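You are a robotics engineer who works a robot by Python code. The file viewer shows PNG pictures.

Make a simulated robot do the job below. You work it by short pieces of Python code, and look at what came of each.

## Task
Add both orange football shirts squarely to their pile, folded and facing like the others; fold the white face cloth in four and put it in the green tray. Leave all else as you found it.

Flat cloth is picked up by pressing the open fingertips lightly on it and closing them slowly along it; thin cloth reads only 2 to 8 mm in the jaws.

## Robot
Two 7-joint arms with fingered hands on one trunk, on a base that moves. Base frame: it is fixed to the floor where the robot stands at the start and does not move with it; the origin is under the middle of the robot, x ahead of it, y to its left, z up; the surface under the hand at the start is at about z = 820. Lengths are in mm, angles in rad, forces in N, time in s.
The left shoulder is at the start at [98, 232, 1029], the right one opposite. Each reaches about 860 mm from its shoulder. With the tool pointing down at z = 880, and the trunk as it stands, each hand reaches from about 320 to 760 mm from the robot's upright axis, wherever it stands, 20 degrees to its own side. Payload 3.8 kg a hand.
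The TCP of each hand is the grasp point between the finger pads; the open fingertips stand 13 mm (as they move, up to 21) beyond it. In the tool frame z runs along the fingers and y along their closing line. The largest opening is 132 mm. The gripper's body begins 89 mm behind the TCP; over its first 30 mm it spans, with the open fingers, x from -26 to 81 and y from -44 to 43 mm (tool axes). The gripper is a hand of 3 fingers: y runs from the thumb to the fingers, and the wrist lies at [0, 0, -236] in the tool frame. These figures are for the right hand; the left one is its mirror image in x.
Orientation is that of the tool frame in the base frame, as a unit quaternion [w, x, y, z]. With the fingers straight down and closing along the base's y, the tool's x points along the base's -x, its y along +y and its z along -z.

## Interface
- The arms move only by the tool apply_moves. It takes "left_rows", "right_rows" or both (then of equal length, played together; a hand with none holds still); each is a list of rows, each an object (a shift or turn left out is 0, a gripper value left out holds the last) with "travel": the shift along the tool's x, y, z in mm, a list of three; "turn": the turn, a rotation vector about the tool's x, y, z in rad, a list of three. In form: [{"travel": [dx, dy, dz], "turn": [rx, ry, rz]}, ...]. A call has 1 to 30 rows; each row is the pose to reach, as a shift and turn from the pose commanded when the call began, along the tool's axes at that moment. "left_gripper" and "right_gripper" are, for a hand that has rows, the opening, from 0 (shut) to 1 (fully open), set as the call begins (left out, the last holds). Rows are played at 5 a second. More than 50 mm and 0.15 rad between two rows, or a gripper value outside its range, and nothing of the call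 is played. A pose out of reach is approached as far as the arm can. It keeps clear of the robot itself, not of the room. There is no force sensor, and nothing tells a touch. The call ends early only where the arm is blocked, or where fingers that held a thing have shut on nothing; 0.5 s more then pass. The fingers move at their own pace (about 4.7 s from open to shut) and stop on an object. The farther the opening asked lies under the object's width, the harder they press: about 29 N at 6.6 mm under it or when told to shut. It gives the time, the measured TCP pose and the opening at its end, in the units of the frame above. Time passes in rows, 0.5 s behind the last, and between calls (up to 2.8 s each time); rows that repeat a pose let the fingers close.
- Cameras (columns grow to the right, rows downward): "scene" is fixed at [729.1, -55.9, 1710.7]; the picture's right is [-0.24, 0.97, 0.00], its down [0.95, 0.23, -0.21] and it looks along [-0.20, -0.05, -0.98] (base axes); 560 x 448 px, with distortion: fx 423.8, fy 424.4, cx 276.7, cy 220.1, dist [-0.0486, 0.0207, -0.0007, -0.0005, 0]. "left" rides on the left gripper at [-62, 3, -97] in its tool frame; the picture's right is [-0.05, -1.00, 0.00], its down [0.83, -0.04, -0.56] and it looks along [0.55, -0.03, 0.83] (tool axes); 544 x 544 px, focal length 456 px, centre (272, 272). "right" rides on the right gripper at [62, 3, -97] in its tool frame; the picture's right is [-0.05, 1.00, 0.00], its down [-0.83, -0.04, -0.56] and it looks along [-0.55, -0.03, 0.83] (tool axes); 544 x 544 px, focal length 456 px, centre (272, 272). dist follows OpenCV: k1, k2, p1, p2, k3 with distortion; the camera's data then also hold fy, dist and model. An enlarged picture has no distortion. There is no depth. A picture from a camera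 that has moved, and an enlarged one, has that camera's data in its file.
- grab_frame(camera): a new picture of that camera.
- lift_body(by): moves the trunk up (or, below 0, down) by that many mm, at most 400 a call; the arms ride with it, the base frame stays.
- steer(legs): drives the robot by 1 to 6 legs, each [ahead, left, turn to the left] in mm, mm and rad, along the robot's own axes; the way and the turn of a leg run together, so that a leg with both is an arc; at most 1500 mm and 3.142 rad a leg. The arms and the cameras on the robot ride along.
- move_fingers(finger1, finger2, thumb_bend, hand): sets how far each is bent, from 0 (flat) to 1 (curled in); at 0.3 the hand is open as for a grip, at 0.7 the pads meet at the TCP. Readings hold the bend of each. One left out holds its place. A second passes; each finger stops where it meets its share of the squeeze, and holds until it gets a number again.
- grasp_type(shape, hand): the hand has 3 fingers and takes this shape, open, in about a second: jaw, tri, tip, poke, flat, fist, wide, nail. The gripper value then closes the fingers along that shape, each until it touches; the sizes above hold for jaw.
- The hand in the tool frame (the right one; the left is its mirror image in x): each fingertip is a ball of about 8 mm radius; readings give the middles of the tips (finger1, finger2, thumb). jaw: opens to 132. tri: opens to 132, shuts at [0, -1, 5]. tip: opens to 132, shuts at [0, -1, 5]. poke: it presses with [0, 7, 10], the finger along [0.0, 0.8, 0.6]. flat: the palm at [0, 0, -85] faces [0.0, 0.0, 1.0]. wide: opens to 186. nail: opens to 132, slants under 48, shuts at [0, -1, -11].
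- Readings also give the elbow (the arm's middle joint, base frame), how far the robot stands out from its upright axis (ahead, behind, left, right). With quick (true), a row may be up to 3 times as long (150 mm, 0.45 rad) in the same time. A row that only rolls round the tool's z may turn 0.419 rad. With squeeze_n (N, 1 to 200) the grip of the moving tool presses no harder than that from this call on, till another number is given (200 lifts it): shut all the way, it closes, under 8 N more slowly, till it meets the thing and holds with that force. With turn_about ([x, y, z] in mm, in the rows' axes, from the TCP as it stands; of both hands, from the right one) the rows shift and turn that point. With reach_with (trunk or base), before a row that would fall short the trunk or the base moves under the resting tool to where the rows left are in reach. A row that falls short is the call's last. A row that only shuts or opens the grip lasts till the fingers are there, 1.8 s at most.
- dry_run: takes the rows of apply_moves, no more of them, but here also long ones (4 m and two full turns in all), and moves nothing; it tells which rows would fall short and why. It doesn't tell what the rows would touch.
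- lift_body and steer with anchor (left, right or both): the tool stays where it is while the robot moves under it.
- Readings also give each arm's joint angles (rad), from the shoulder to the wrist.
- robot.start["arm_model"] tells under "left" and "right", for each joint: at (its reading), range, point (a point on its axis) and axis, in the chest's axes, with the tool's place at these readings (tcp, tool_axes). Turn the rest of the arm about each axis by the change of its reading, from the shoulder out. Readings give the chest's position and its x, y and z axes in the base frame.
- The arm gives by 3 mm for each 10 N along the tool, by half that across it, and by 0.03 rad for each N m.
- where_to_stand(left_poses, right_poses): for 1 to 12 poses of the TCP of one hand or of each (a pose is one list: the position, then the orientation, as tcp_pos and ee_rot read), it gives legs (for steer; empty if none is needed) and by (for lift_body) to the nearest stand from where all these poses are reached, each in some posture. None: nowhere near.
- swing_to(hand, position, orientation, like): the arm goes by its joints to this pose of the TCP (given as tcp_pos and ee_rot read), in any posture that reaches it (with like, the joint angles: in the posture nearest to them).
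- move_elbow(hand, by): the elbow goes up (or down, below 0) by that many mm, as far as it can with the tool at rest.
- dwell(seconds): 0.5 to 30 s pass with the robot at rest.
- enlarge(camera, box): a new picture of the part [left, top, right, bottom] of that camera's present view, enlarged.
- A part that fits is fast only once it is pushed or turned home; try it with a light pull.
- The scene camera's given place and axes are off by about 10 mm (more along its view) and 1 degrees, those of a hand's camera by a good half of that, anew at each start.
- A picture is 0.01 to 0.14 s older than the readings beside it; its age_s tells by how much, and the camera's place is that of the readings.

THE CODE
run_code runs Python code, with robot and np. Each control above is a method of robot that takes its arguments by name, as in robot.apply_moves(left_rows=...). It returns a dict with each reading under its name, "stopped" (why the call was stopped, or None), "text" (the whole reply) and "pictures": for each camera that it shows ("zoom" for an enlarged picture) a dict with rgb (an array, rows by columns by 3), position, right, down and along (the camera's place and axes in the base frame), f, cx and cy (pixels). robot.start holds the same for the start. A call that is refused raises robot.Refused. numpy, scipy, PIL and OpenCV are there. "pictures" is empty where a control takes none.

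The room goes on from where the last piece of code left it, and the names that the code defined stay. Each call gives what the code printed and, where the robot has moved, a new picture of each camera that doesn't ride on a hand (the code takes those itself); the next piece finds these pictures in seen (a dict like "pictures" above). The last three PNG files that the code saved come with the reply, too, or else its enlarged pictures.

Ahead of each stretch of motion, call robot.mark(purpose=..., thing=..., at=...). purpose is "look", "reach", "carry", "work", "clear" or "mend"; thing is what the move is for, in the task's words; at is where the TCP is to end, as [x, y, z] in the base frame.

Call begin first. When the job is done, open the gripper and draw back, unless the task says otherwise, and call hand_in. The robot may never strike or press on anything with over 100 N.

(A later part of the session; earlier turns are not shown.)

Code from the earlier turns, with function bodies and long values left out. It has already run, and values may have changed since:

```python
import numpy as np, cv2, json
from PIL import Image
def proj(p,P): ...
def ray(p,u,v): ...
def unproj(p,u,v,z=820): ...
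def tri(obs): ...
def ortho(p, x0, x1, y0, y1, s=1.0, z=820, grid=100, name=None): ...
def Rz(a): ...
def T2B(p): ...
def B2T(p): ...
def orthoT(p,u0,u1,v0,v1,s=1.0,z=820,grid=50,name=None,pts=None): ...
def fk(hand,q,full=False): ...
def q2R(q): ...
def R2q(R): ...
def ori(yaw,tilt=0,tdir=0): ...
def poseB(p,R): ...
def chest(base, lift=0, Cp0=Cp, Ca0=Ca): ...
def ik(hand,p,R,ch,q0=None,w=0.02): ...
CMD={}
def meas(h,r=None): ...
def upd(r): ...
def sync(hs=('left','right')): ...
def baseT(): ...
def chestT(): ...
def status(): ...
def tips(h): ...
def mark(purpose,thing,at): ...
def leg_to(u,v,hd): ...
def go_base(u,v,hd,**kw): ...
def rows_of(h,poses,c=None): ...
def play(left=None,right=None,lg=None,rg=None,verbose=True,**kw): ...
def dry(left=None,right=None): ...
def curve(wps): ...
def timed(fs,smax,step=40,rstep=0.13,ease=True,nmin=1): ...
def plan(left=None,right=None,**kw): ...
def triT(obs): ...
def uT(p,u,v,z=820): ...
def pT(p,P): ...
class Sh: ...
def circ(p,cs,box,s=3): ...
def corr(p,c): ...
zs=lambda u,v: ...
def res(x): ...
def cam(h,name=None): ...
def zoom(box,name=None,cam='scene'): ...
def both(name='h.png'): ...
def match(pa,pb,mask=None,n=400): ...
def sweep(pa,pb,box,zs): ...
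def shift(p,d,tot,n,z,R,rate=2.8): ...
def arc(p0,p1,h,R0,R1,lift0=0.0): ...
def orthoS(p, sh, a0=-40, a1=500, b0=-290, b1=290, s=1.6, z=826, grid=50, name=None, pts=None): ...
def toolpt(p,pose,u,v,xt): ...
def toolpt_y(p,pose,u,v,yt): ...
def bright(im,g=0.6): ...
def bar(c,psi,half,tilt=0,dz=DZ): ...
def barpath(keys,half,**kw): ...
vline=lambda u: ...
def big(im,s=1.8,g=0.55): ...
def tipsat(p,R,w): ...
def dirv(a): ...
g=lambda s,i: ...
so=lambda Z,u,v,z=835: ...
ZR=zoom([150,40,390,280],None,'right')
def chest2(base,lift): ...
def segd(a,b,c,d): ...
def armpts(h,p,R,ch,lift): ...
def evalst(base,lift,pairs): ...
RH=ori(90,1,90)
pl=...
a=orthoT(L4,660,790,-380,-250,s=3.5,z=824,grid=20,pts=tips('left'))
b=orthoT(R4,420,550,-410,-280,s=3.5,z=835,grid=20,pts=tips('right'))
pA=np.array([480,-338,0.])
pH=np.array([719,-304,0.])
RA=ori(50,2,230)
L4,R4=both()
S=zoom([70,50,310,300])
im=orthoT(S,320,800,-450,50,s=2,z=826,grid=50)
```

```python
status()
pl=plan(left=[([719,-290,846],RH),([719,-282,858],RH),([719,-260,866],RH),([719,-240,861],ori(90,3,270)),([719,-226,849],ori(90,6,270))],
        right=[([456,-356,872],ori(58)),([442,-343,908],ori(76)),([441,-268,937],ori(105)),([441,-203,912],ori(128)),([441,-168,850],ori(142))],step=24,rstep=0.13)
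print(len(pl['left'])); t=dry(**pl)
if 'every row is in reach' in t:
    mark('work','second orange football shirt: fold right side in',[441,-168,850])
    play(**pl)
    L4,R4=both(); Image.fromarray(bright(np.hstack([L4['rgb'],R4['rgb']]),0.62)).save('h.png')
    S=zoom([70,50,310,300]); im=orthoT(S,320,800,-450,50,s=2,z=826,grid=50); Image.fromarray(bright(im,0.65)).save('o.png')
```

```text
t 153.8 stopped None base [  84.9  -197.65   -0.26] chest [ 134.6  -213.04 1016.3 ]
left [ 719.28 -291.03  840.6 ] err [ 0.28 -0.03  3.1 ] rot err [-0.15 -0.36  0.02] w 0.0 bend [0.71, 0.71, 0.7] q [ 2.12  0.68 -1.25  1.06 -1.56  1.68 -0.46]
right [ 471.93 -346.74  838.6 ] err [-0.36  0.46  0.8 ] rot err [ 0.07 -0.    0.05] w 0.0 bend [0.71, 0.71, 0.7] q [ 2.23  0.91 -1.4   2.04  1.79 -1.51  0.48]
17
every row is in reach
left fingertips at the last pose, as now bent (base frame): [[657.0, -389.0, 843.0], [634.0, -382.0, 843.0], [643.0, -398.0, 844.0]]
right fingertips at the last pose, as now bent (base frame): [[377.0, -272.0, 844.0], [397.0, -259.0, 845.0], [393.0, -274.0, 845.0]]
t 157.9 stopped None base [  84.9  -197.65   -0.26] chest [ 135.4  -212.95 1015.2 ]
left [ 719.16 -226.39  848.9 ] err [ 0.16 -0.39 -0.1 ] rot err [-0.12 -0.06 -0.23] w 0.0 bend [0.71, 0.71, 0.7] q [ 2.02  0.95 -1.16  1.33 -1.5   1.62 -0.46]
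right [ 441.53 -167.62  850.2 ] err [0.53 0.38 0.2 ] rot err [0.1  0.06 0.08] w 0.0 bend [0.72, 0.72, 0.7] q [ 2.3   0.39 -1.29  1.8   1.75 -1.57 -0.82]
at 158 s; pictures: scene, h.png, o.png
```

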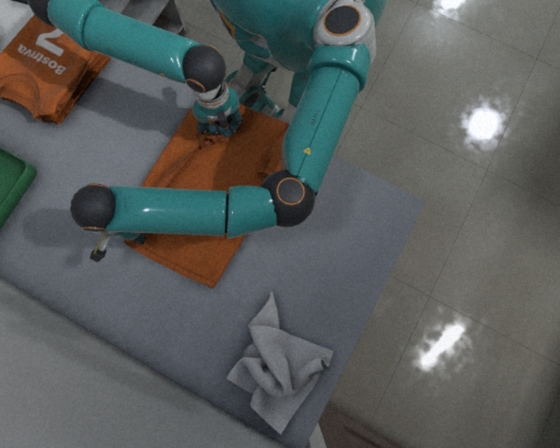

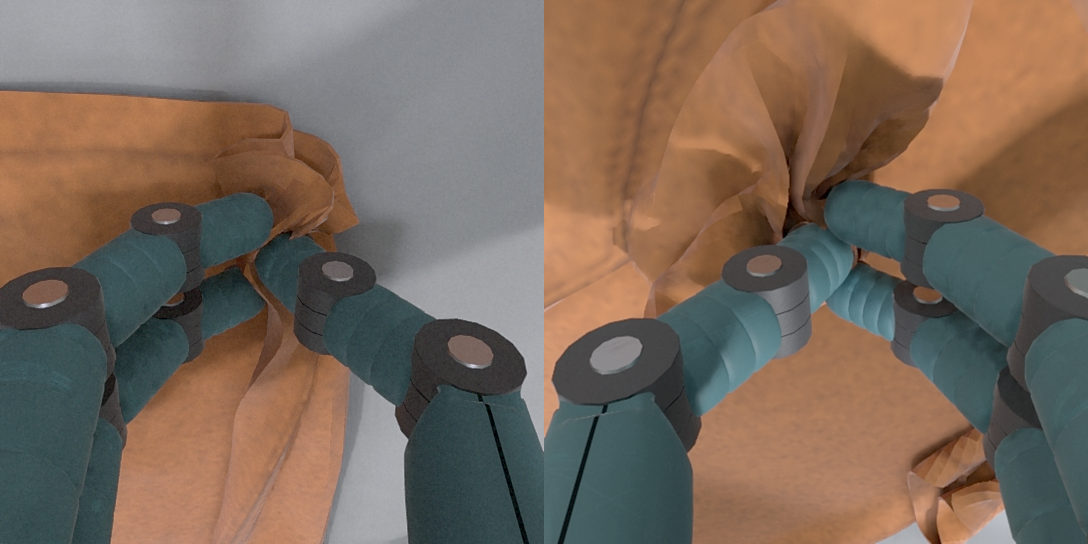

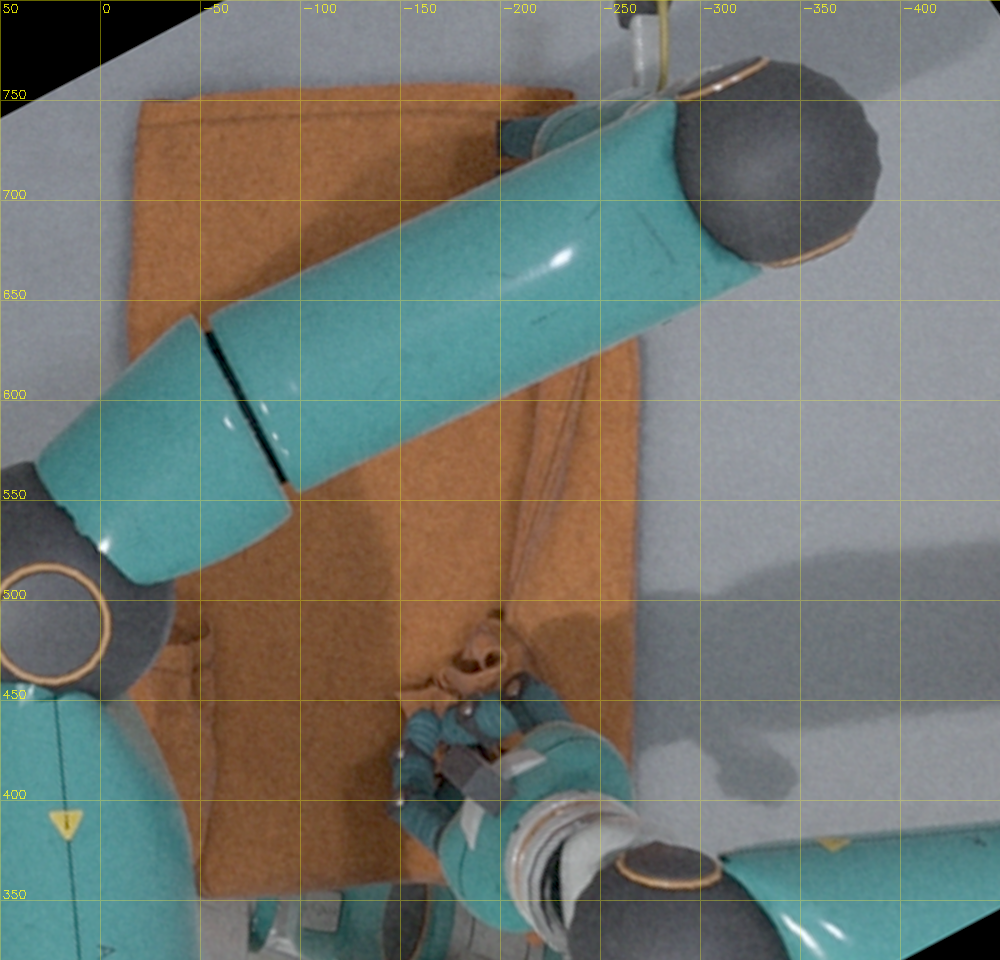

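```python
Rl0=CMD['left'][1]; Rr0=CMD['right'][1]
play(left=[(np.array([719,-222,848.5]),Rl0),(np.array([719,-218,848.]),Rl0)],right=[(np.array([440,-160,849.]),Rr0),(np.array([438,-153,848.]),Rr0)],verbose=False)
l=[(np.array([719,-218+d,z]),Rl0) for d,z in((2,848),(4,848),(7,848),(12,848),(22,848),(36,850),(50,856),(62,868),(72,888),(78,905))]
r_=[(np.array([438,-153+d,z]),Rr0) for d,z in((0,848),(0,849),(1,850),(3,853),(6,860),(10,872),(14,888),(17,902),(19,912),(20,916))]
mark('clear','second orange football shirt: let go of the right flap',r_[-1][0])
play(left=l,right=r_,lg=28,rg=32)
L4,R4=both(); Image.fromarray(bright(np.hstack([L4['rgb'],R4['rgb']]),0.62)).save('h.png')
S=zoom([70,50,310,300]); im=orthoT(S,320,800,-450,50,s=2,z=826,grid=50); Image.fromarray(bright(im,0.65)).save('o.png')
```

```text
t 161.2 stopped None base [  84.8  -197.68   -0.26] chest [ 134.99 -212.95 1015.9 ]
left [ 718.91 -139.03  905.1 ] err [-0.09  0.97  0.1 ] rot err [-0.12 -0.05 -0.12] w 28.1 bend [0.62, 0.61, 0.61] q [ 2.03  1.17 -1.1   1.44 -1.42  1.72 -0.55]
right [ 438.13 -132.83  916.2 ] err [0.13 0.17 0.2 ] rot err [ 0.16 -0.03 -0.03] w 32.4 bend [0.6, 0.6, 0.61] q [ 2.43  0.31 -1.2   1.65  1.86 -1.66 -0.84]
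at 161 s; pictures: scene, h.png, o.png
```

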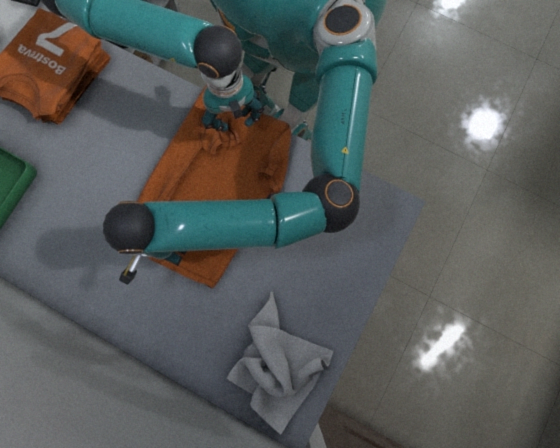

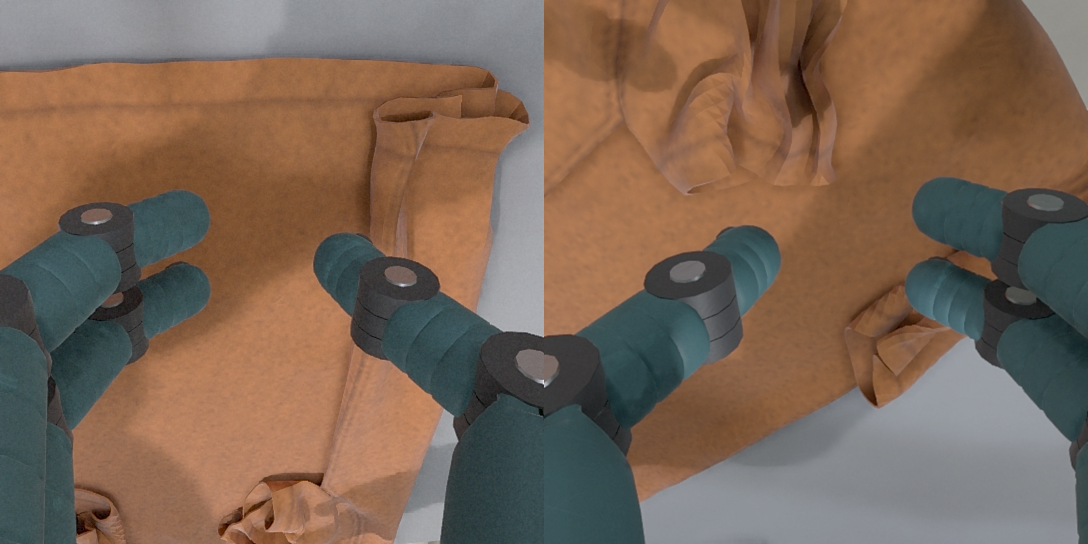

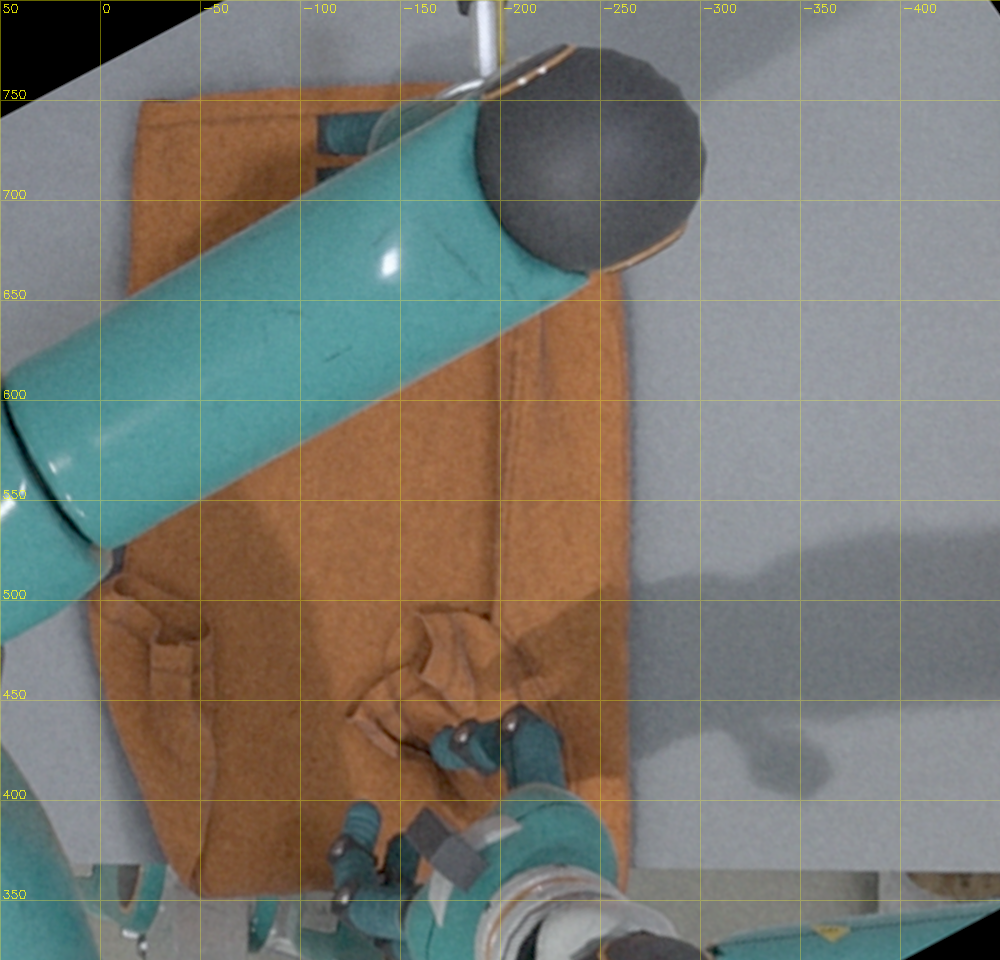

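```python
foldB=[(([470,-37,842],ori(270)),([722,-42,835],ori(90))),(([441,-85,940],ori(240)),([722,-90,865],ori(90))),(([441,-215,855],ori(212)),([722,-200,890],ori(90)))]
for base in((82,-150,15),(82,-170,15),(82,-190,18),(85,-198,15),(85,-198,20)): print(base,evalst(base,0,foldB))
pl=plan(left=[([630,-25,915],ori(160)),([474,-34,900],ori(225))],right=[([485,-215,920],ori(120)),([610,-200,915],ori(95))],step=40,rstep=0.145)
print(len(pl['left'])); dry(**pl)
```

```text
(82, -150, 15) (np.float64(0.0), 185, np.float64(0.99), np.float64(2.02), 312)
(82, -170, 15) (np.float64(0.0), 195, np.float64(0.89), np.float64(2.04), 314)
(82, -190, 18) (np.float64(0.0), 203, np.float64(0.91), np.float64(2.01), 312)
(85, -198, 15) (np.float64(0.0), 203, np.float64(0.75), np.float64(2.09), 307)
(85, -198, 20) (np.float64(0.0), 204, np.float64(0.96), np.float64(2.0), 308)
19
every row is in reach
left fingertips at the last pose, as now bent (base frame): [[428.0, -147.0, 893.0], [440.0, -167.0, 893.0], [472.0, -134.0, 894.0]]
right fingertips at the last pose, as now bent (base frame): [[537.0, -314.0, 910.0], [561.0, -317.0, 910.0], [541.0, -364.0, 911.0]]
at 161 s; pictures: scene
```

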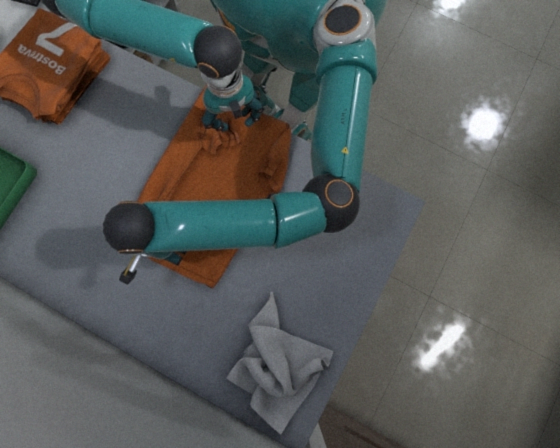

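```python
mark('reach','second orange football shirt: left sleeve and hem corner',[470,-37,845])
play(**pl,lg=28,rg=28,verbose=False)
r=go_base(85,-190,18,anchor='both'); status()
RB=ori(266,2,86); pB=np.array([466,-40,0.]); RH=ori(90); pH=np.array([725,-44,0.])
pl=plan(left=[(pB+[0,0,872],RB)],right=[(pH+[0,0,853],RH)],step=32,rstep=0.13)
t=dry(**pl)
if 'every row is in reach' in t:
    play(**pl)
    L4,R4=both(); Image.fromarray(bright(np.hstack([L4['rgb'],R4['rgb']]),0.62)).save('h.png')
    a=orthoT(L4,410,540,-100,30,s=3.5,z=836,grid=20,pts=tips('left')); b=orthoT(R4,660,790,-100,30,s=3.5,z=824,grid=20,pts=tips('right'))
    Image.fromarray(bright(np.hstack([a,b]),0.62)).save('o.png')
```

```text
t 171.1 stopped None base [  86.01 -193.37    0.32] chest [ 134.44 -175.91 1016.3 ]
left [473.83 -33.75 898.4 ] err [0. 0. 0.] rot err [0. 0. 0.] w 28.1 bend [0.62, 0.61, 0.61] q [ 2.22  0.88 -1.19  1.97 -1.31  1.68  2.08]
right [ 610.01 -199.97  915.  ] err [0. 0. 0.] rot err [0. 0. 0.] w 28.1 bend [0.61, 0.62, 0.61] q [ 2.23  1.23 -1.3   1.84  1.87 -1.68 -0.23]
every row is in reach
left fingertips at the last pose, as now bent (base frame): [[425.0, -167.0, 866.0], [448.0, -174.0, 866.0], [450.0, -128.0, 869.0]]
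right fingertips at the last pose, as now bent (base frame): [[687.0, -191.0, 848.0], [711.0, -197.0, 848.0], [688.0, -238.0, 849.0]]
t 173.3 stopped None base [  85.91 -193.39    0.32] chest [ 134.37 -176.03 1016.6 ]
left [466.65 -40.15 871.9 ] err [ 0.65 -0.15 -0.1 ] rot err [ 0.1  -0.14  0.08] w 28.1 bend [0.62, 0.61, 0.61] q [ 2.24  0.85 -1.28  2.01 -1.34  1.62  2.85]
right [724.86 -43.76 852.9 ] err [-0.14  0.24 -0.1 ] rot err [ 0.06  0.47 -0.09] w 28.1 bend [0.61, 0.62, 0.61] q [ 2.21  0.59 -1.39  0.86  1.72 -1.63 -0.5 ]
at 173 s; pictures: scene, h.png, o.png
```

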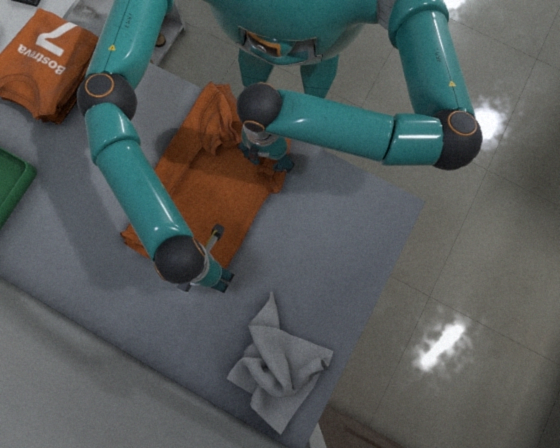

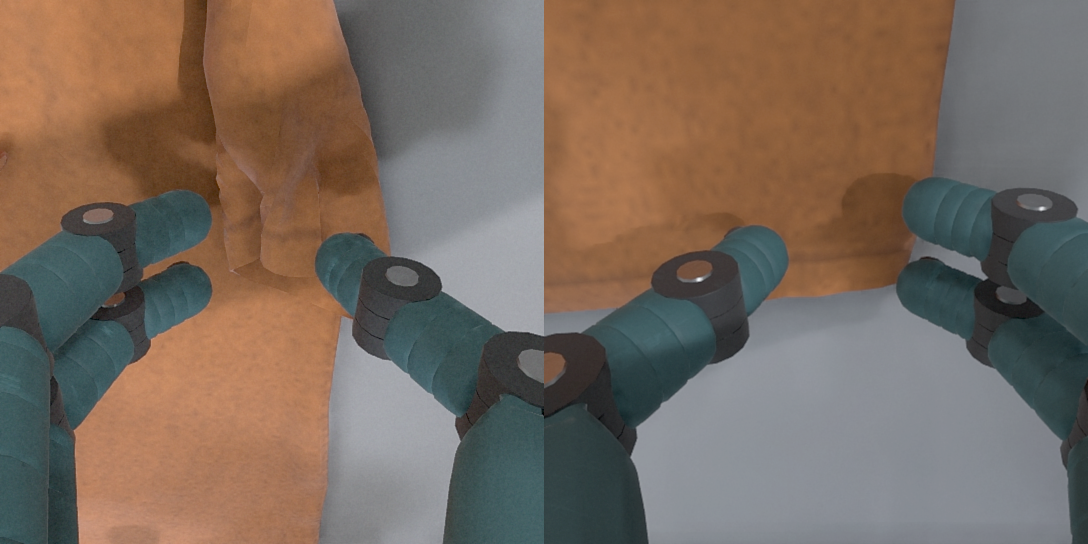

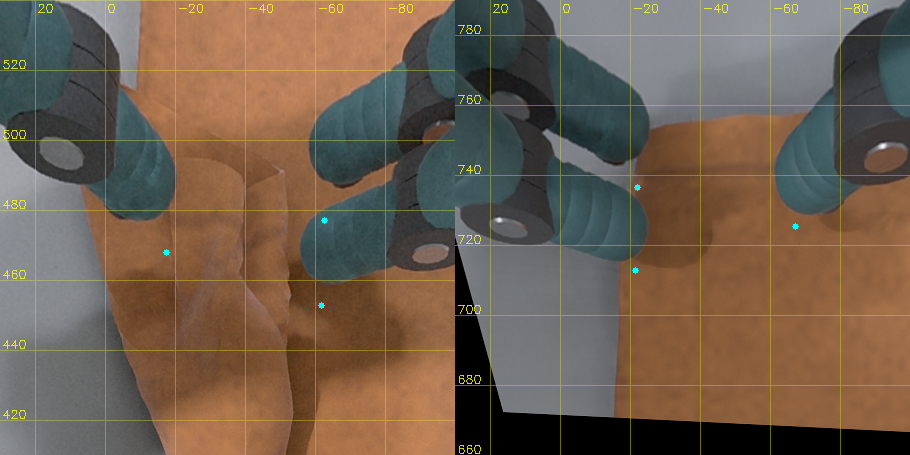

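```python
pB=np.array([468,-39.5,0.]); pH=np.array([725,-46,0.])
play(left=[(pB+[0,0,z],RB) for z in(860,850,844,842.5)],right=[(pH+[0,0,z],RH) for z in(844,837,833,831)])
L4,R4=both(); Image.fromarray(bright(np.hstack([L4['rgb'],R4['rgb']]),0.62)).save('h.png')
```

```text
t 174.5 stopped None base [  85.91 -193.39    0.32] chest [ 133.96 -176.03 1016.7 ]
left [467.57 -39.3  842.6 ] err [-0.43  0.2   0.1 ] rot err [ 0.1  -0.14 -0.03] w 28.1 bend [0.62, 0.61, 0.61] q [ 2.19  0.84 -1.32  2.02 -1.41  1.58  2.85]
right [725.24 -45.73 833.7 ] err [0.24 0.27 2.7 ] rot err [-0.03  0.23  0.02] w 28.8 bend [0.62, 0.62, 0.61] q [ 2.18  0.6  -1.39  0.89  1.7  -1.6  -0.49]
at 175 s; pictures: scene, h.png
```

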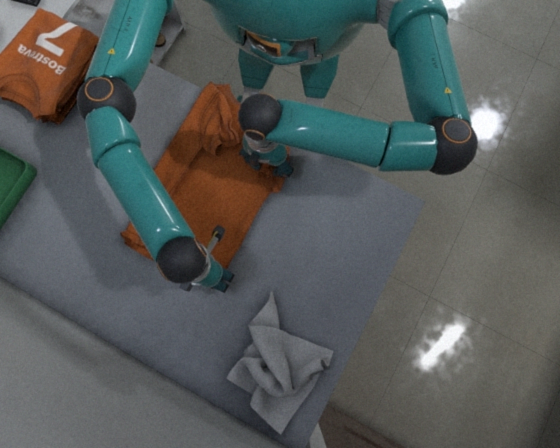

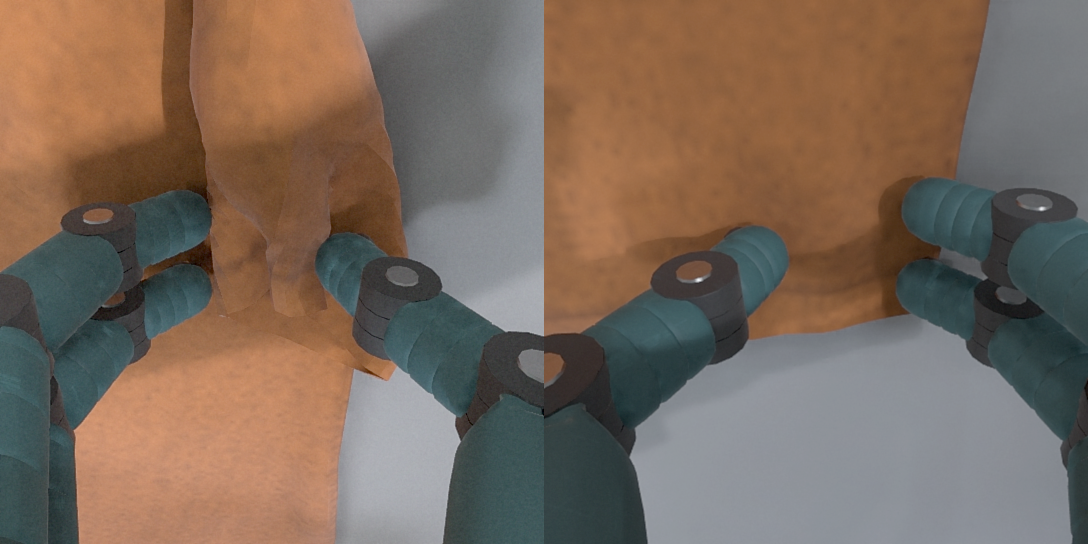

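```python
mark('reach','second orange football shirt: pinch left cuff and hem corner',pB+dirv(86)*8+[0,0,842])
r=play(left=shift(pB,dirv(86),8,7,842.5,RB,rate=1.8),right=shift(pH,dirv(270),13,7,831.3,RH),lg=0,rg=0)
L4,R4=both(); Image.fromarray(bright(np.hstack([L4['rgb'],R4['rgb']]),0.62)).save('h.png')
S=zoom([70,50,310,300]); im=orthoT(S,320,800,-450,50,s=2,z=826,grid=50); Image.fromarray(bright(im,0.65)).save('o.png')
```

```text
t 176.4 stopped None base [  86.01 -193.37    0.32] chest [ 133.88 -175.74 1016.6 ]
left [467.82 -31.11 842.8 ] err [-0.73  0.41  0.3 ] rot err [-0.02 -0.15 -0.03] w 0.0 bend [0.72, 0.71, 0.7] q [ 2.18  0.87 -1.31  2.03 -1.41  1.58  2.83]
right [725.05 -57.1  835.  ] err [0.05 1.9  3.7 ] rot err [0.23 0.03 0.13] w 0.0 bend [0.71, 0.7, 0.7] q [ 2.17  0.65 -1.39  0.96  1.69 -1.6  -0.47]
at 177 s; pictures: scene, h.png, o.png
```

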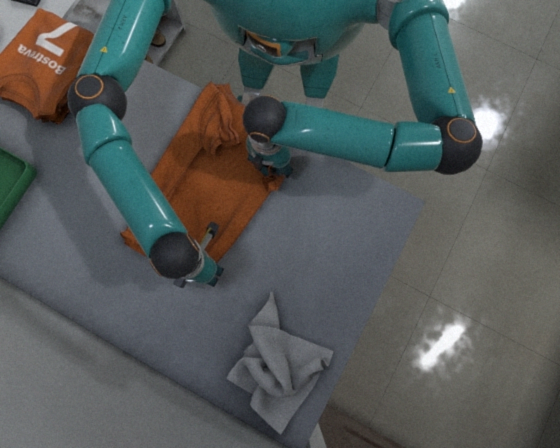

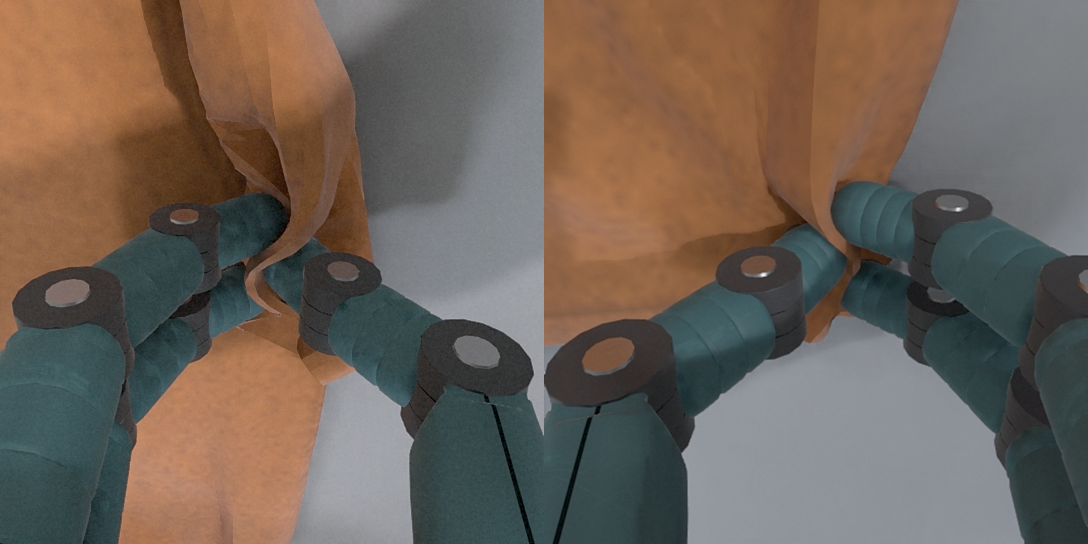

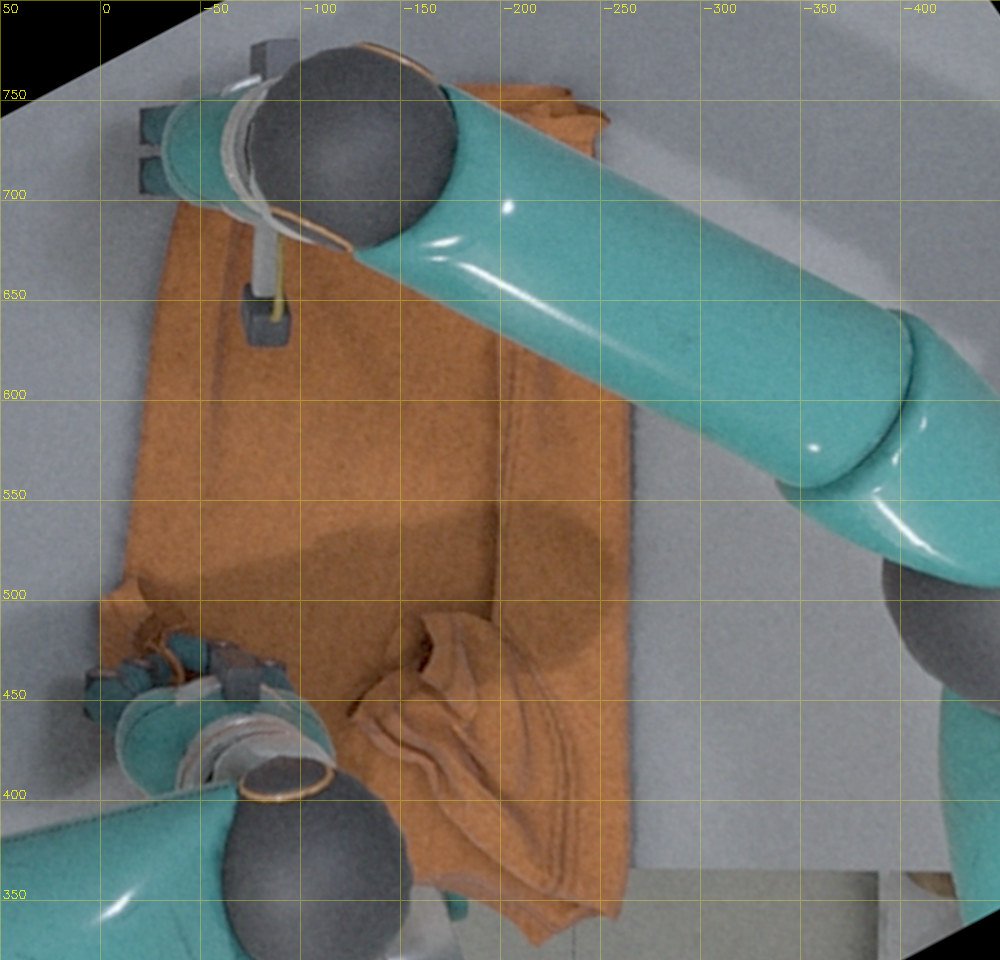

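```python
pl=plan(left=[([457,-13,877],ori(262)),([446,-10,910],ori(255)),([445,-83,940],ori(240)),([445,-150,916],ori(226)),([445,-192,861],ori(216))],
        right=[([725,-58,843],RH),([725,-66,854],RH),([725,-90,862],RH),([725,-112,857],ori(90,3,90)),([725,-129,845],ori(90,6,90))],step=24,rstep=0.13)
print(len(pl['left'])); t=dry(**pl)
if 'every row is in reach' in t:
    mark('work','second orange football shirt: fold left side in',[445,-192,861])
    play(**pl)
    L4,R4=both(); Image.fromarray(bright(np.hstack([L4['rgb'],R4['rgb']]),0.62)).save('h.png')
    S=zoom([70,50,310,300]); im=orthoT(S,320,800,-450,50,s=2,z=826,grid=50); Image.fromarray(bright(im,0.65)).save('o.png')
```

```text
15
every row is in reach
left fingertips at the last pose, as now bent (base frame): [[380.0, -282.0, 855.0], [386.0, -305.0, 855.0], [394.0, -289.0, 857.0]]
right fingertips at the last pose, as now bent (base frame): [[663.0, -290.0, 840.0], [686.0, -296.0, 839.0], [672.0, -306.0, 840.0]]
t 180.3 stopped None base [  86.01 -193.37    0.32] chest [ 134.39 -176.13 1015.6 ]
left [ 445.31 -192.23  860.7 ] err [ 0.31 -0.23 -0.3 ] rot err [-0.11  0.04 -0.03] w 0.0 bend [0.73, 0.71, 0.7] q [ 2.29  0.43 -1.26  1.82 -1.38  1.59  2.22]
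right [ 724.95 -128.79  845.5 ] err [-0.05  0.21  0.5 ] rot err [-0.14  0.24  0.13] w 0.0 bend [0.71, 0.71, 0.7] q [ 2.11  0.95 -1.34  1.29  1.74 -1.52 -0.45]
at 180 s; pictures: scene, h.png, o.png
```

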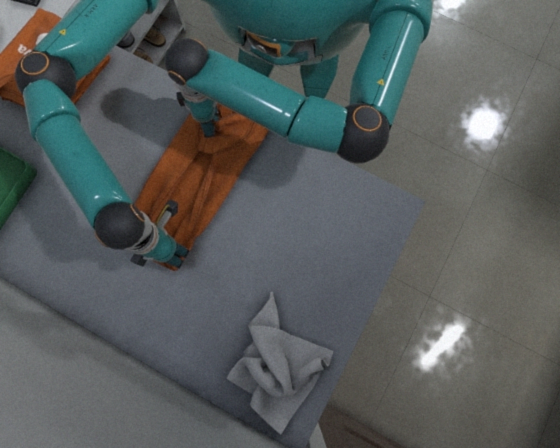

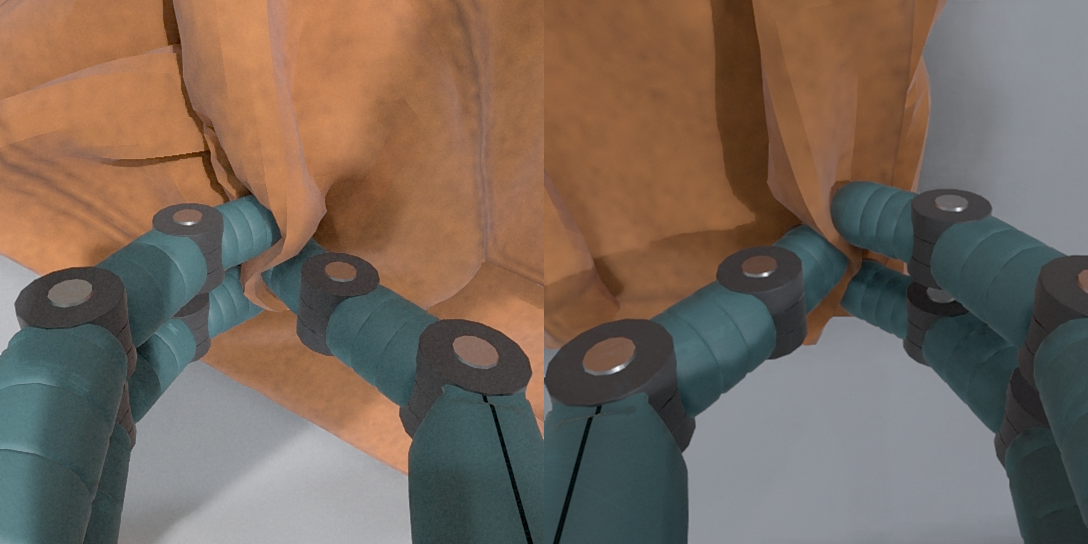

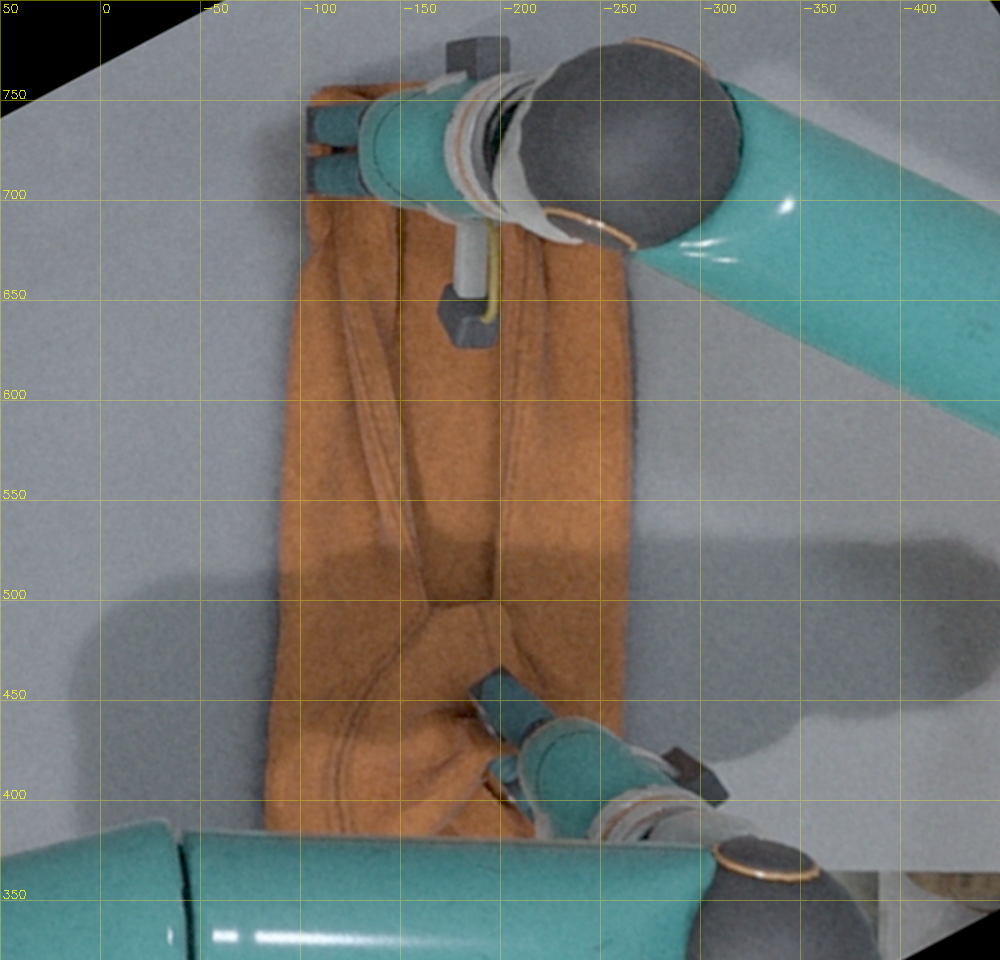

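```python
Rl0=CMD['left'][1]; Rr0=CMD['right'][1]
r_=[(np.array([725,-129-d,z]),Rr0) for d,z in((2,845),(4,845),(7,845),(12,845),(22,845),(36,847),(50,854),(62,868))]
l=[(np.array([445,-192-d,z]),Rl0) for d,z in((2,859),(4,858),(6,858),(9,859),(13,863),(17,872),(19,886),(17,900))]
save=dict(CMD); CMD['left']=l[-1]; CMD['right']=r_[-1]
pl=plan(left=[([500,-165,920],ori(200)),([630,-105,905],ori(180))],right=[([725,-215,890],ori(128)),([725,-232,890],ori(178))],step=36,rstep=0.145,ease=False)
CMD.update(save); l+=pl['left']; r_+=pl['right']; print(len(l)); t=dry(left=l,right=r_)
if 'every row is in reach' in t:
    mark('clear','second orange football shirt: let go of the left flap',l[-1][0])
    play(left=l,right=r_,lg=32,rg=32,verbose=False)
    mark('reach','second orange football shirt: hem corners',[728,-177,855])
    r=go_base(72,-180,0,anchor='both'); status()
    L4,R4=both(); Image.fromarray(bright(np.hstack([L4['rgb'],R4['rgb']]),0.62)).save('h.png')
    S=zoom([70,50,310,300]); im=orthoT(S,320,800,-450,50,s=2,z=826,grid=50); Image.fromarray(bright(im,0.65)).save('o.png')
```

```text
19
every row is in reach
left fingertips at the last pose, as now bent (base frame): [[589.0, -240.0, 900.0], [579.0, -263.0, 899.0], [594.0, -254.0, 901.0]]
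right fingertips at the last pose, as now bent (base frame): [[641.0, -408.0, 885.0], [647.0, -385.0, 884.0], [657.0, -400.0, 886.0]]
t 188.0 stopped None base [  70.2  -180.98   -0.  ] chest [ 123.08 -179.11 1017.5 ]
left [ 630.5  -106.07  904.7 ] err [0. 0. 0.] rot err [0. 0. 0.] w 32.8 bend [0.6, 0.6, 0.6] q [ 2.17  0.86 -1.19  1.47 -1.42  1.76  1.11]
right [ 725.51 -233.38  890.3 ] err [0. 0. 0.] rot err [0. 0. 0.] w 30.6 bend [0.6, 0.6, 0.61] q [ 2.25  0.57 -1.31  0.81  1.66 -1.72 -2.37]
at 188 s; pictures: scene, h.png, o.png
```

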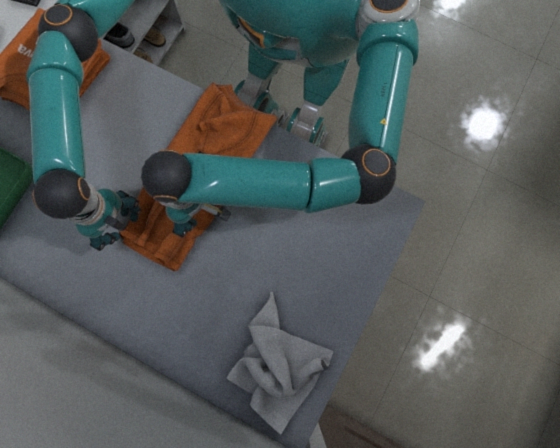

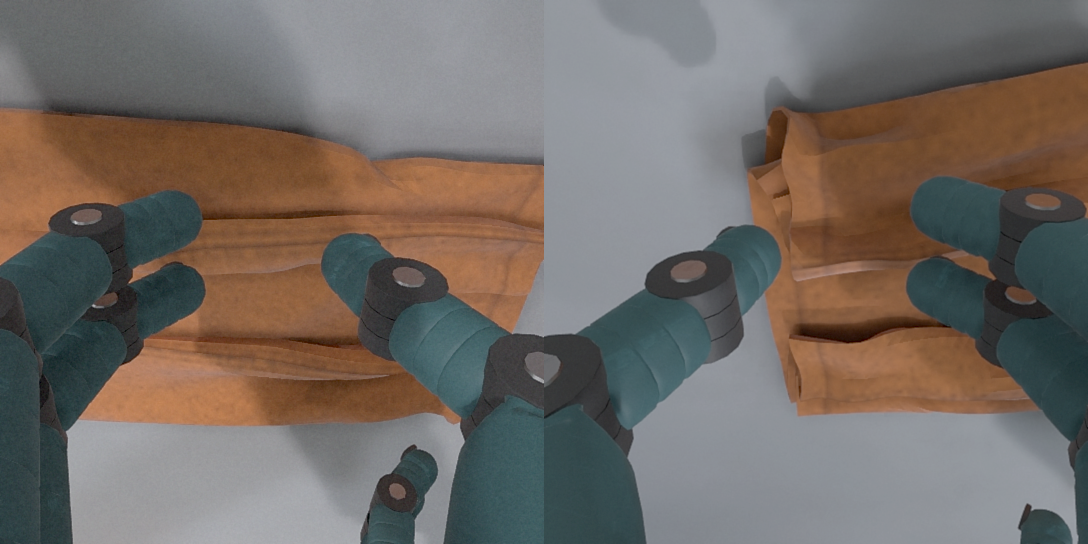

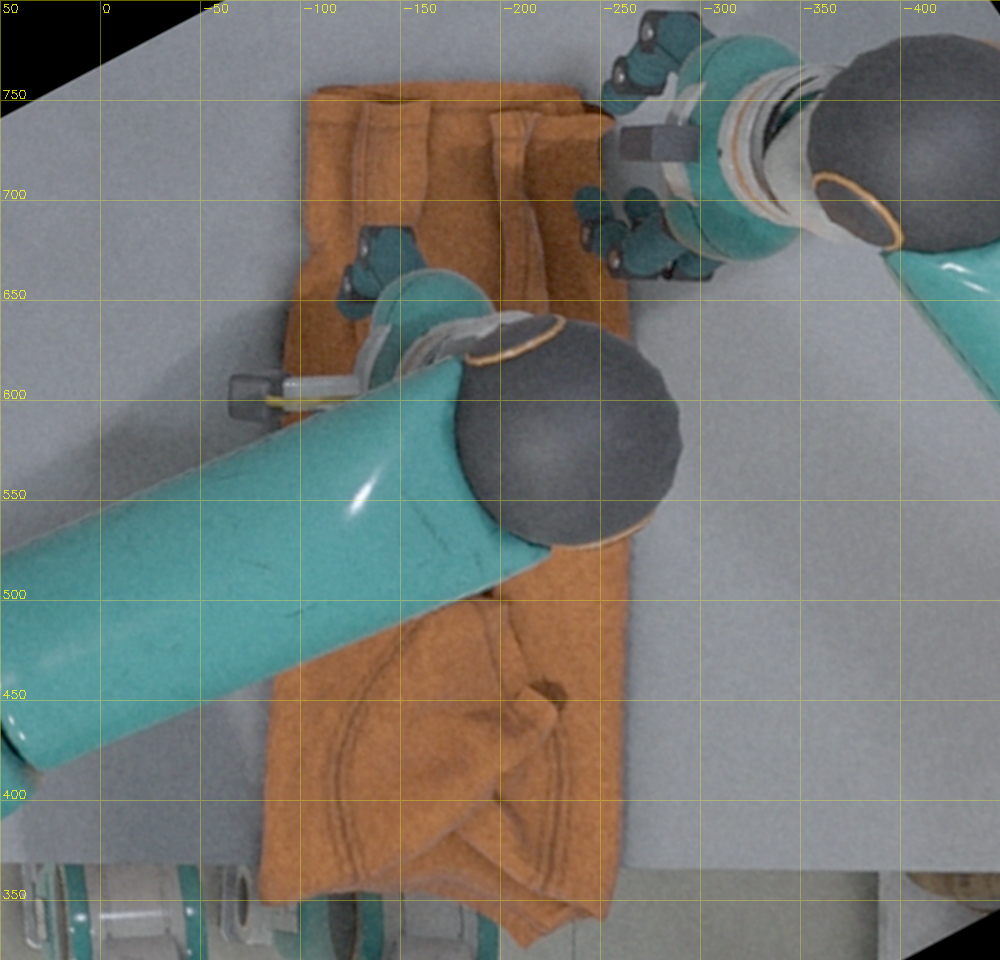

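```python
Rh=ori(180,1,180); pL=np.array([725,-126,0.]); pR=np.array([724,-227,0.])
pl=plan(left=[([712,-122,880],Rh),(pL+[0,0,848],Rh)],right=[([724,-229,872],Rh),(pR+[0,0,843],Rh)],step=28)
l=pl['left']+[(pL+[0,0,z],Rh) for z in(841,838)]; r_=pl['right']+[(pR+[0,0,z],Rh) for z in(836,832.5)]
t=dry(left=l,right=r_)
if 'every row is in reach' in t:
    play(left=l,right=r_)
    L4,R4=both(); Image.fromarray(bright(np.hstack([L4['rgb'],R4['rgb']]),0.62)).save('h.png')
```

```text
every row is in reach
left fingertips at the last pose, as now bent (base frame): [[654.0, -278.0, 833.0], [648.0, -301.0, 833.0], [699.0, -301.0, 834.0]]
right fingertips at the last pose, as now bent (base frame): [[623.0, -399.0, 827.0], [628.0, -376.0, 828.0], [673.0, -399.0, 828.0]]
t 190.1 stopped None base [  70.2  -180.98   -0.  ] chest [ 122.2  -179.33 1017.5 ]
left [ 725.42 -126.52  843.9 ] err [ 0.42 -0.52  5.9 ] rot err [ 0.01 -0.43  0.15] w 33.1 bend [0.6, 0.61, 0.6] q [ 2.15  0.58 -1.27  0.86 -1.54  1.67  0.77]
right [ 723.28 -226.82  836.4 ] err [-0.72  0.18  3.9 ] rot err [ 0.08 -0.34 -0.17] w 31.0 bend [0.61, 0.6, 0.61] q [ 2.16  0.55 -1.3   0.85  1.62 -1.65 -2.38]
at 190 s; pictures: scene, h.png
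```

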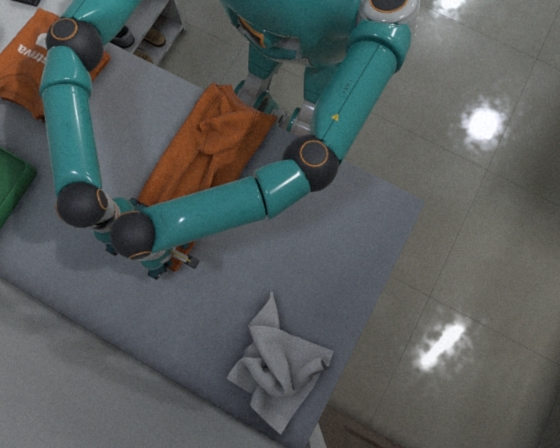

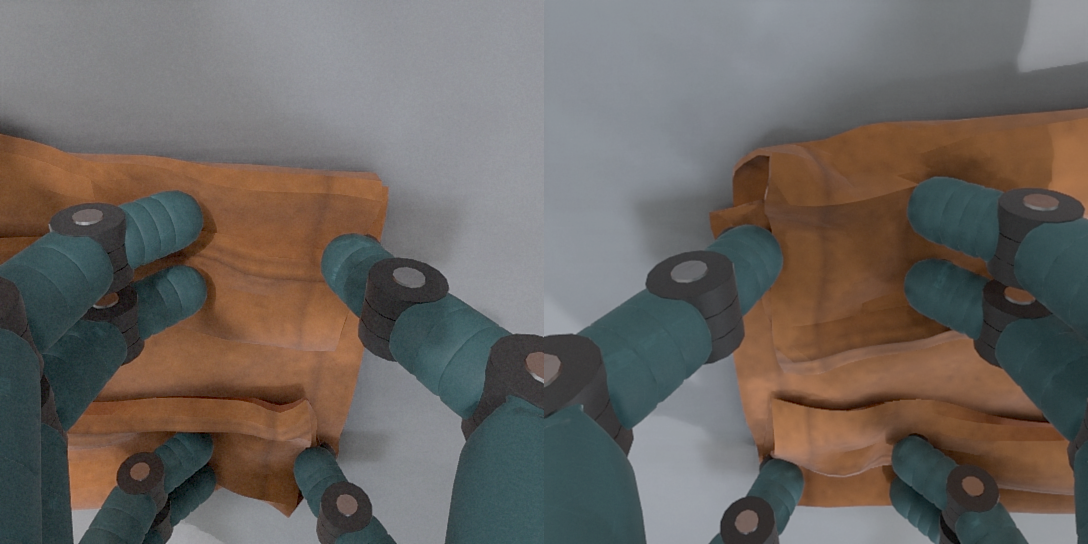

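```python
mark('reach','second orange football shirt: pinch the hem corners',pL+[-14,0,840])
r=play(left=shift(pL,dirv(180),14,7,841,Rh),right=shift(pR,dirv(180),14,7,833.5,Rh),lg=0,rg=0)
L4,R4=both(); Image.fromarray(bright(np.hstack([L4['rgb'],R4['rgb']]),0.62)).save('h.png')
S=zoom([70,50,310,300]); im=orthoT(S,320,800,-450,50,s=2,z=826,grid=50); Image.fromarray(bright(im,0.65)).save('o.png')
Re=ori(180,2,0)
eL=np.array([404,-119,862.]); eR=np.array([403,-220,857.])
l,r_=timed([arc(CMD['left'][0],eL,105,Rh,Re),arc(CMD['right'][0],eR,107,Rh,Re)],1,step=28); dry(left=l,right=r_)
```

```text
t 192.0 stopped None base [  70.1 -181.    -0. ] chest [ 121.89 -179.3  1017.4 ]
left [ 709.9  -126.62  845.4 ] err [-1.1  -0.62  4.4 ] rot err [-0.01 -0.27  0.15] w 4.0 bend [0.71, 0.69, 0.66] q [ 2.14  0.62 -1.26  0.98 -1.53  1.68  0.84]
right [ 708.51 -226.64  837.8 ] err [-1.49  0.36  4.3 ] rot err [ 0.08 -0.34 -0.1 ] w 0.0 bend [0.7, 0.7, 0.69] q [ 2.15  0.6  -1.29  0.97  1.63 -1.65 -2.31]
every row is in reach
left fingertips at the last pose, as now bent (base frame): [[365.0, -200.0, 857.0], [355.0, -222.0, 857.0], [374.0, -215.0, 860.0]]
right fingertips at the last pose, as now bent (base frame): [[331.0, -321.0, 851.0], [337.0, -297.0, 850.0], [351.0, -313.0, 852.0]]
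at 193 s; pictures: scene, h.png, o.png
```

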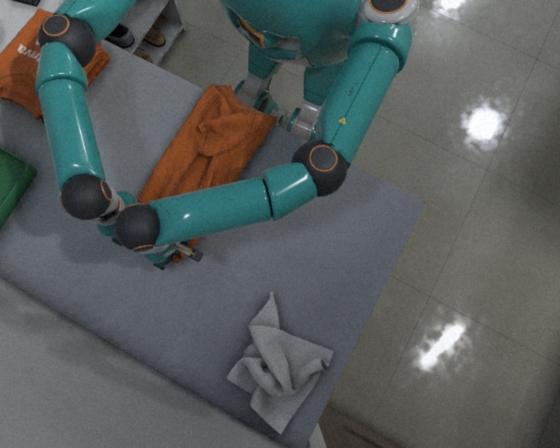

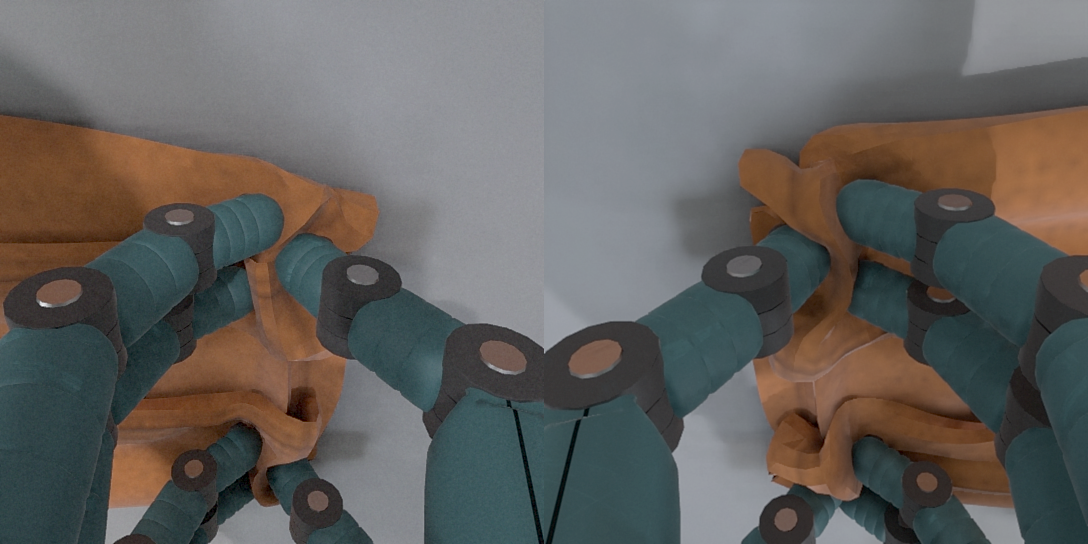

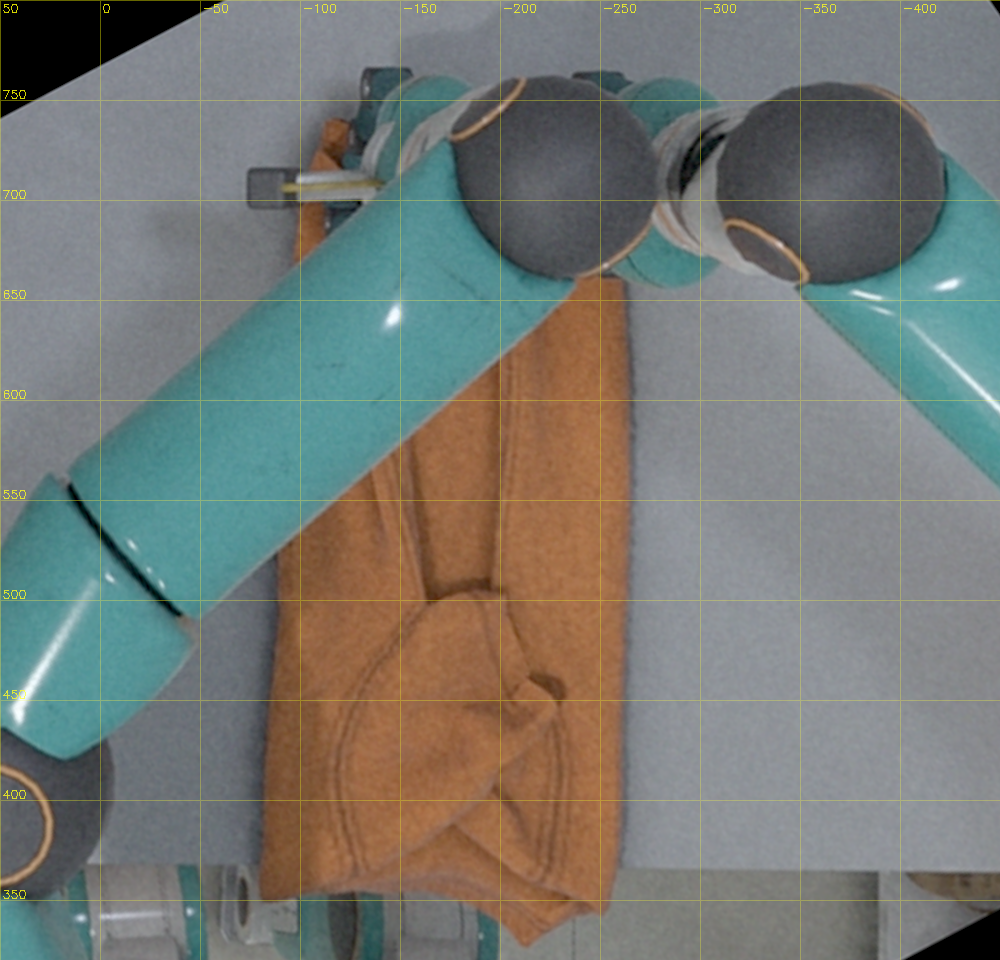

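```python
mark('work','second orange football shirt: fold hem up to the shoulders',[403,-170,860])
play(left=l,right=r_)
L4,R4=both(); Image.fromarray(bright(np.hstack([L4['rgb'],R4['rgb']]),0.62)).save('h.png')
S=zoom([130,50,310,230]); im=orthoT(S,300,620,-330,-20,s=2.8,z=832,grid=20); Image.fromarray(bright(im,0.65)).save('o.png')
```

```text
t 196.5 stopped None base [  70.2  -180.98   -0.  ] chest [ 123.25 -179.38 1017.1 ]
left [ 403.57 -119.59  862.1 ] err [-0.43 -0.59  0.1 ] rot err [-0.23 -0.15  0.15] w 2.9 bend [0.72, 0.71, 0.68] q [ 2.21  0.97 -1.23  2.36 -1.33  1.55  1.9 ]
right [ 402.85 -219.75  857.  ] err [-0.15  0.25  0.  ] rot err [ 0.05  0.21 -0.01] w 0.0 bend [0.71, 0.71, 0.7] q [ 2.21  0.88 -1.24  2.31  1.79 -1.56 -1.22]
at 198 s; pictures: scene, h.png, o.png
```

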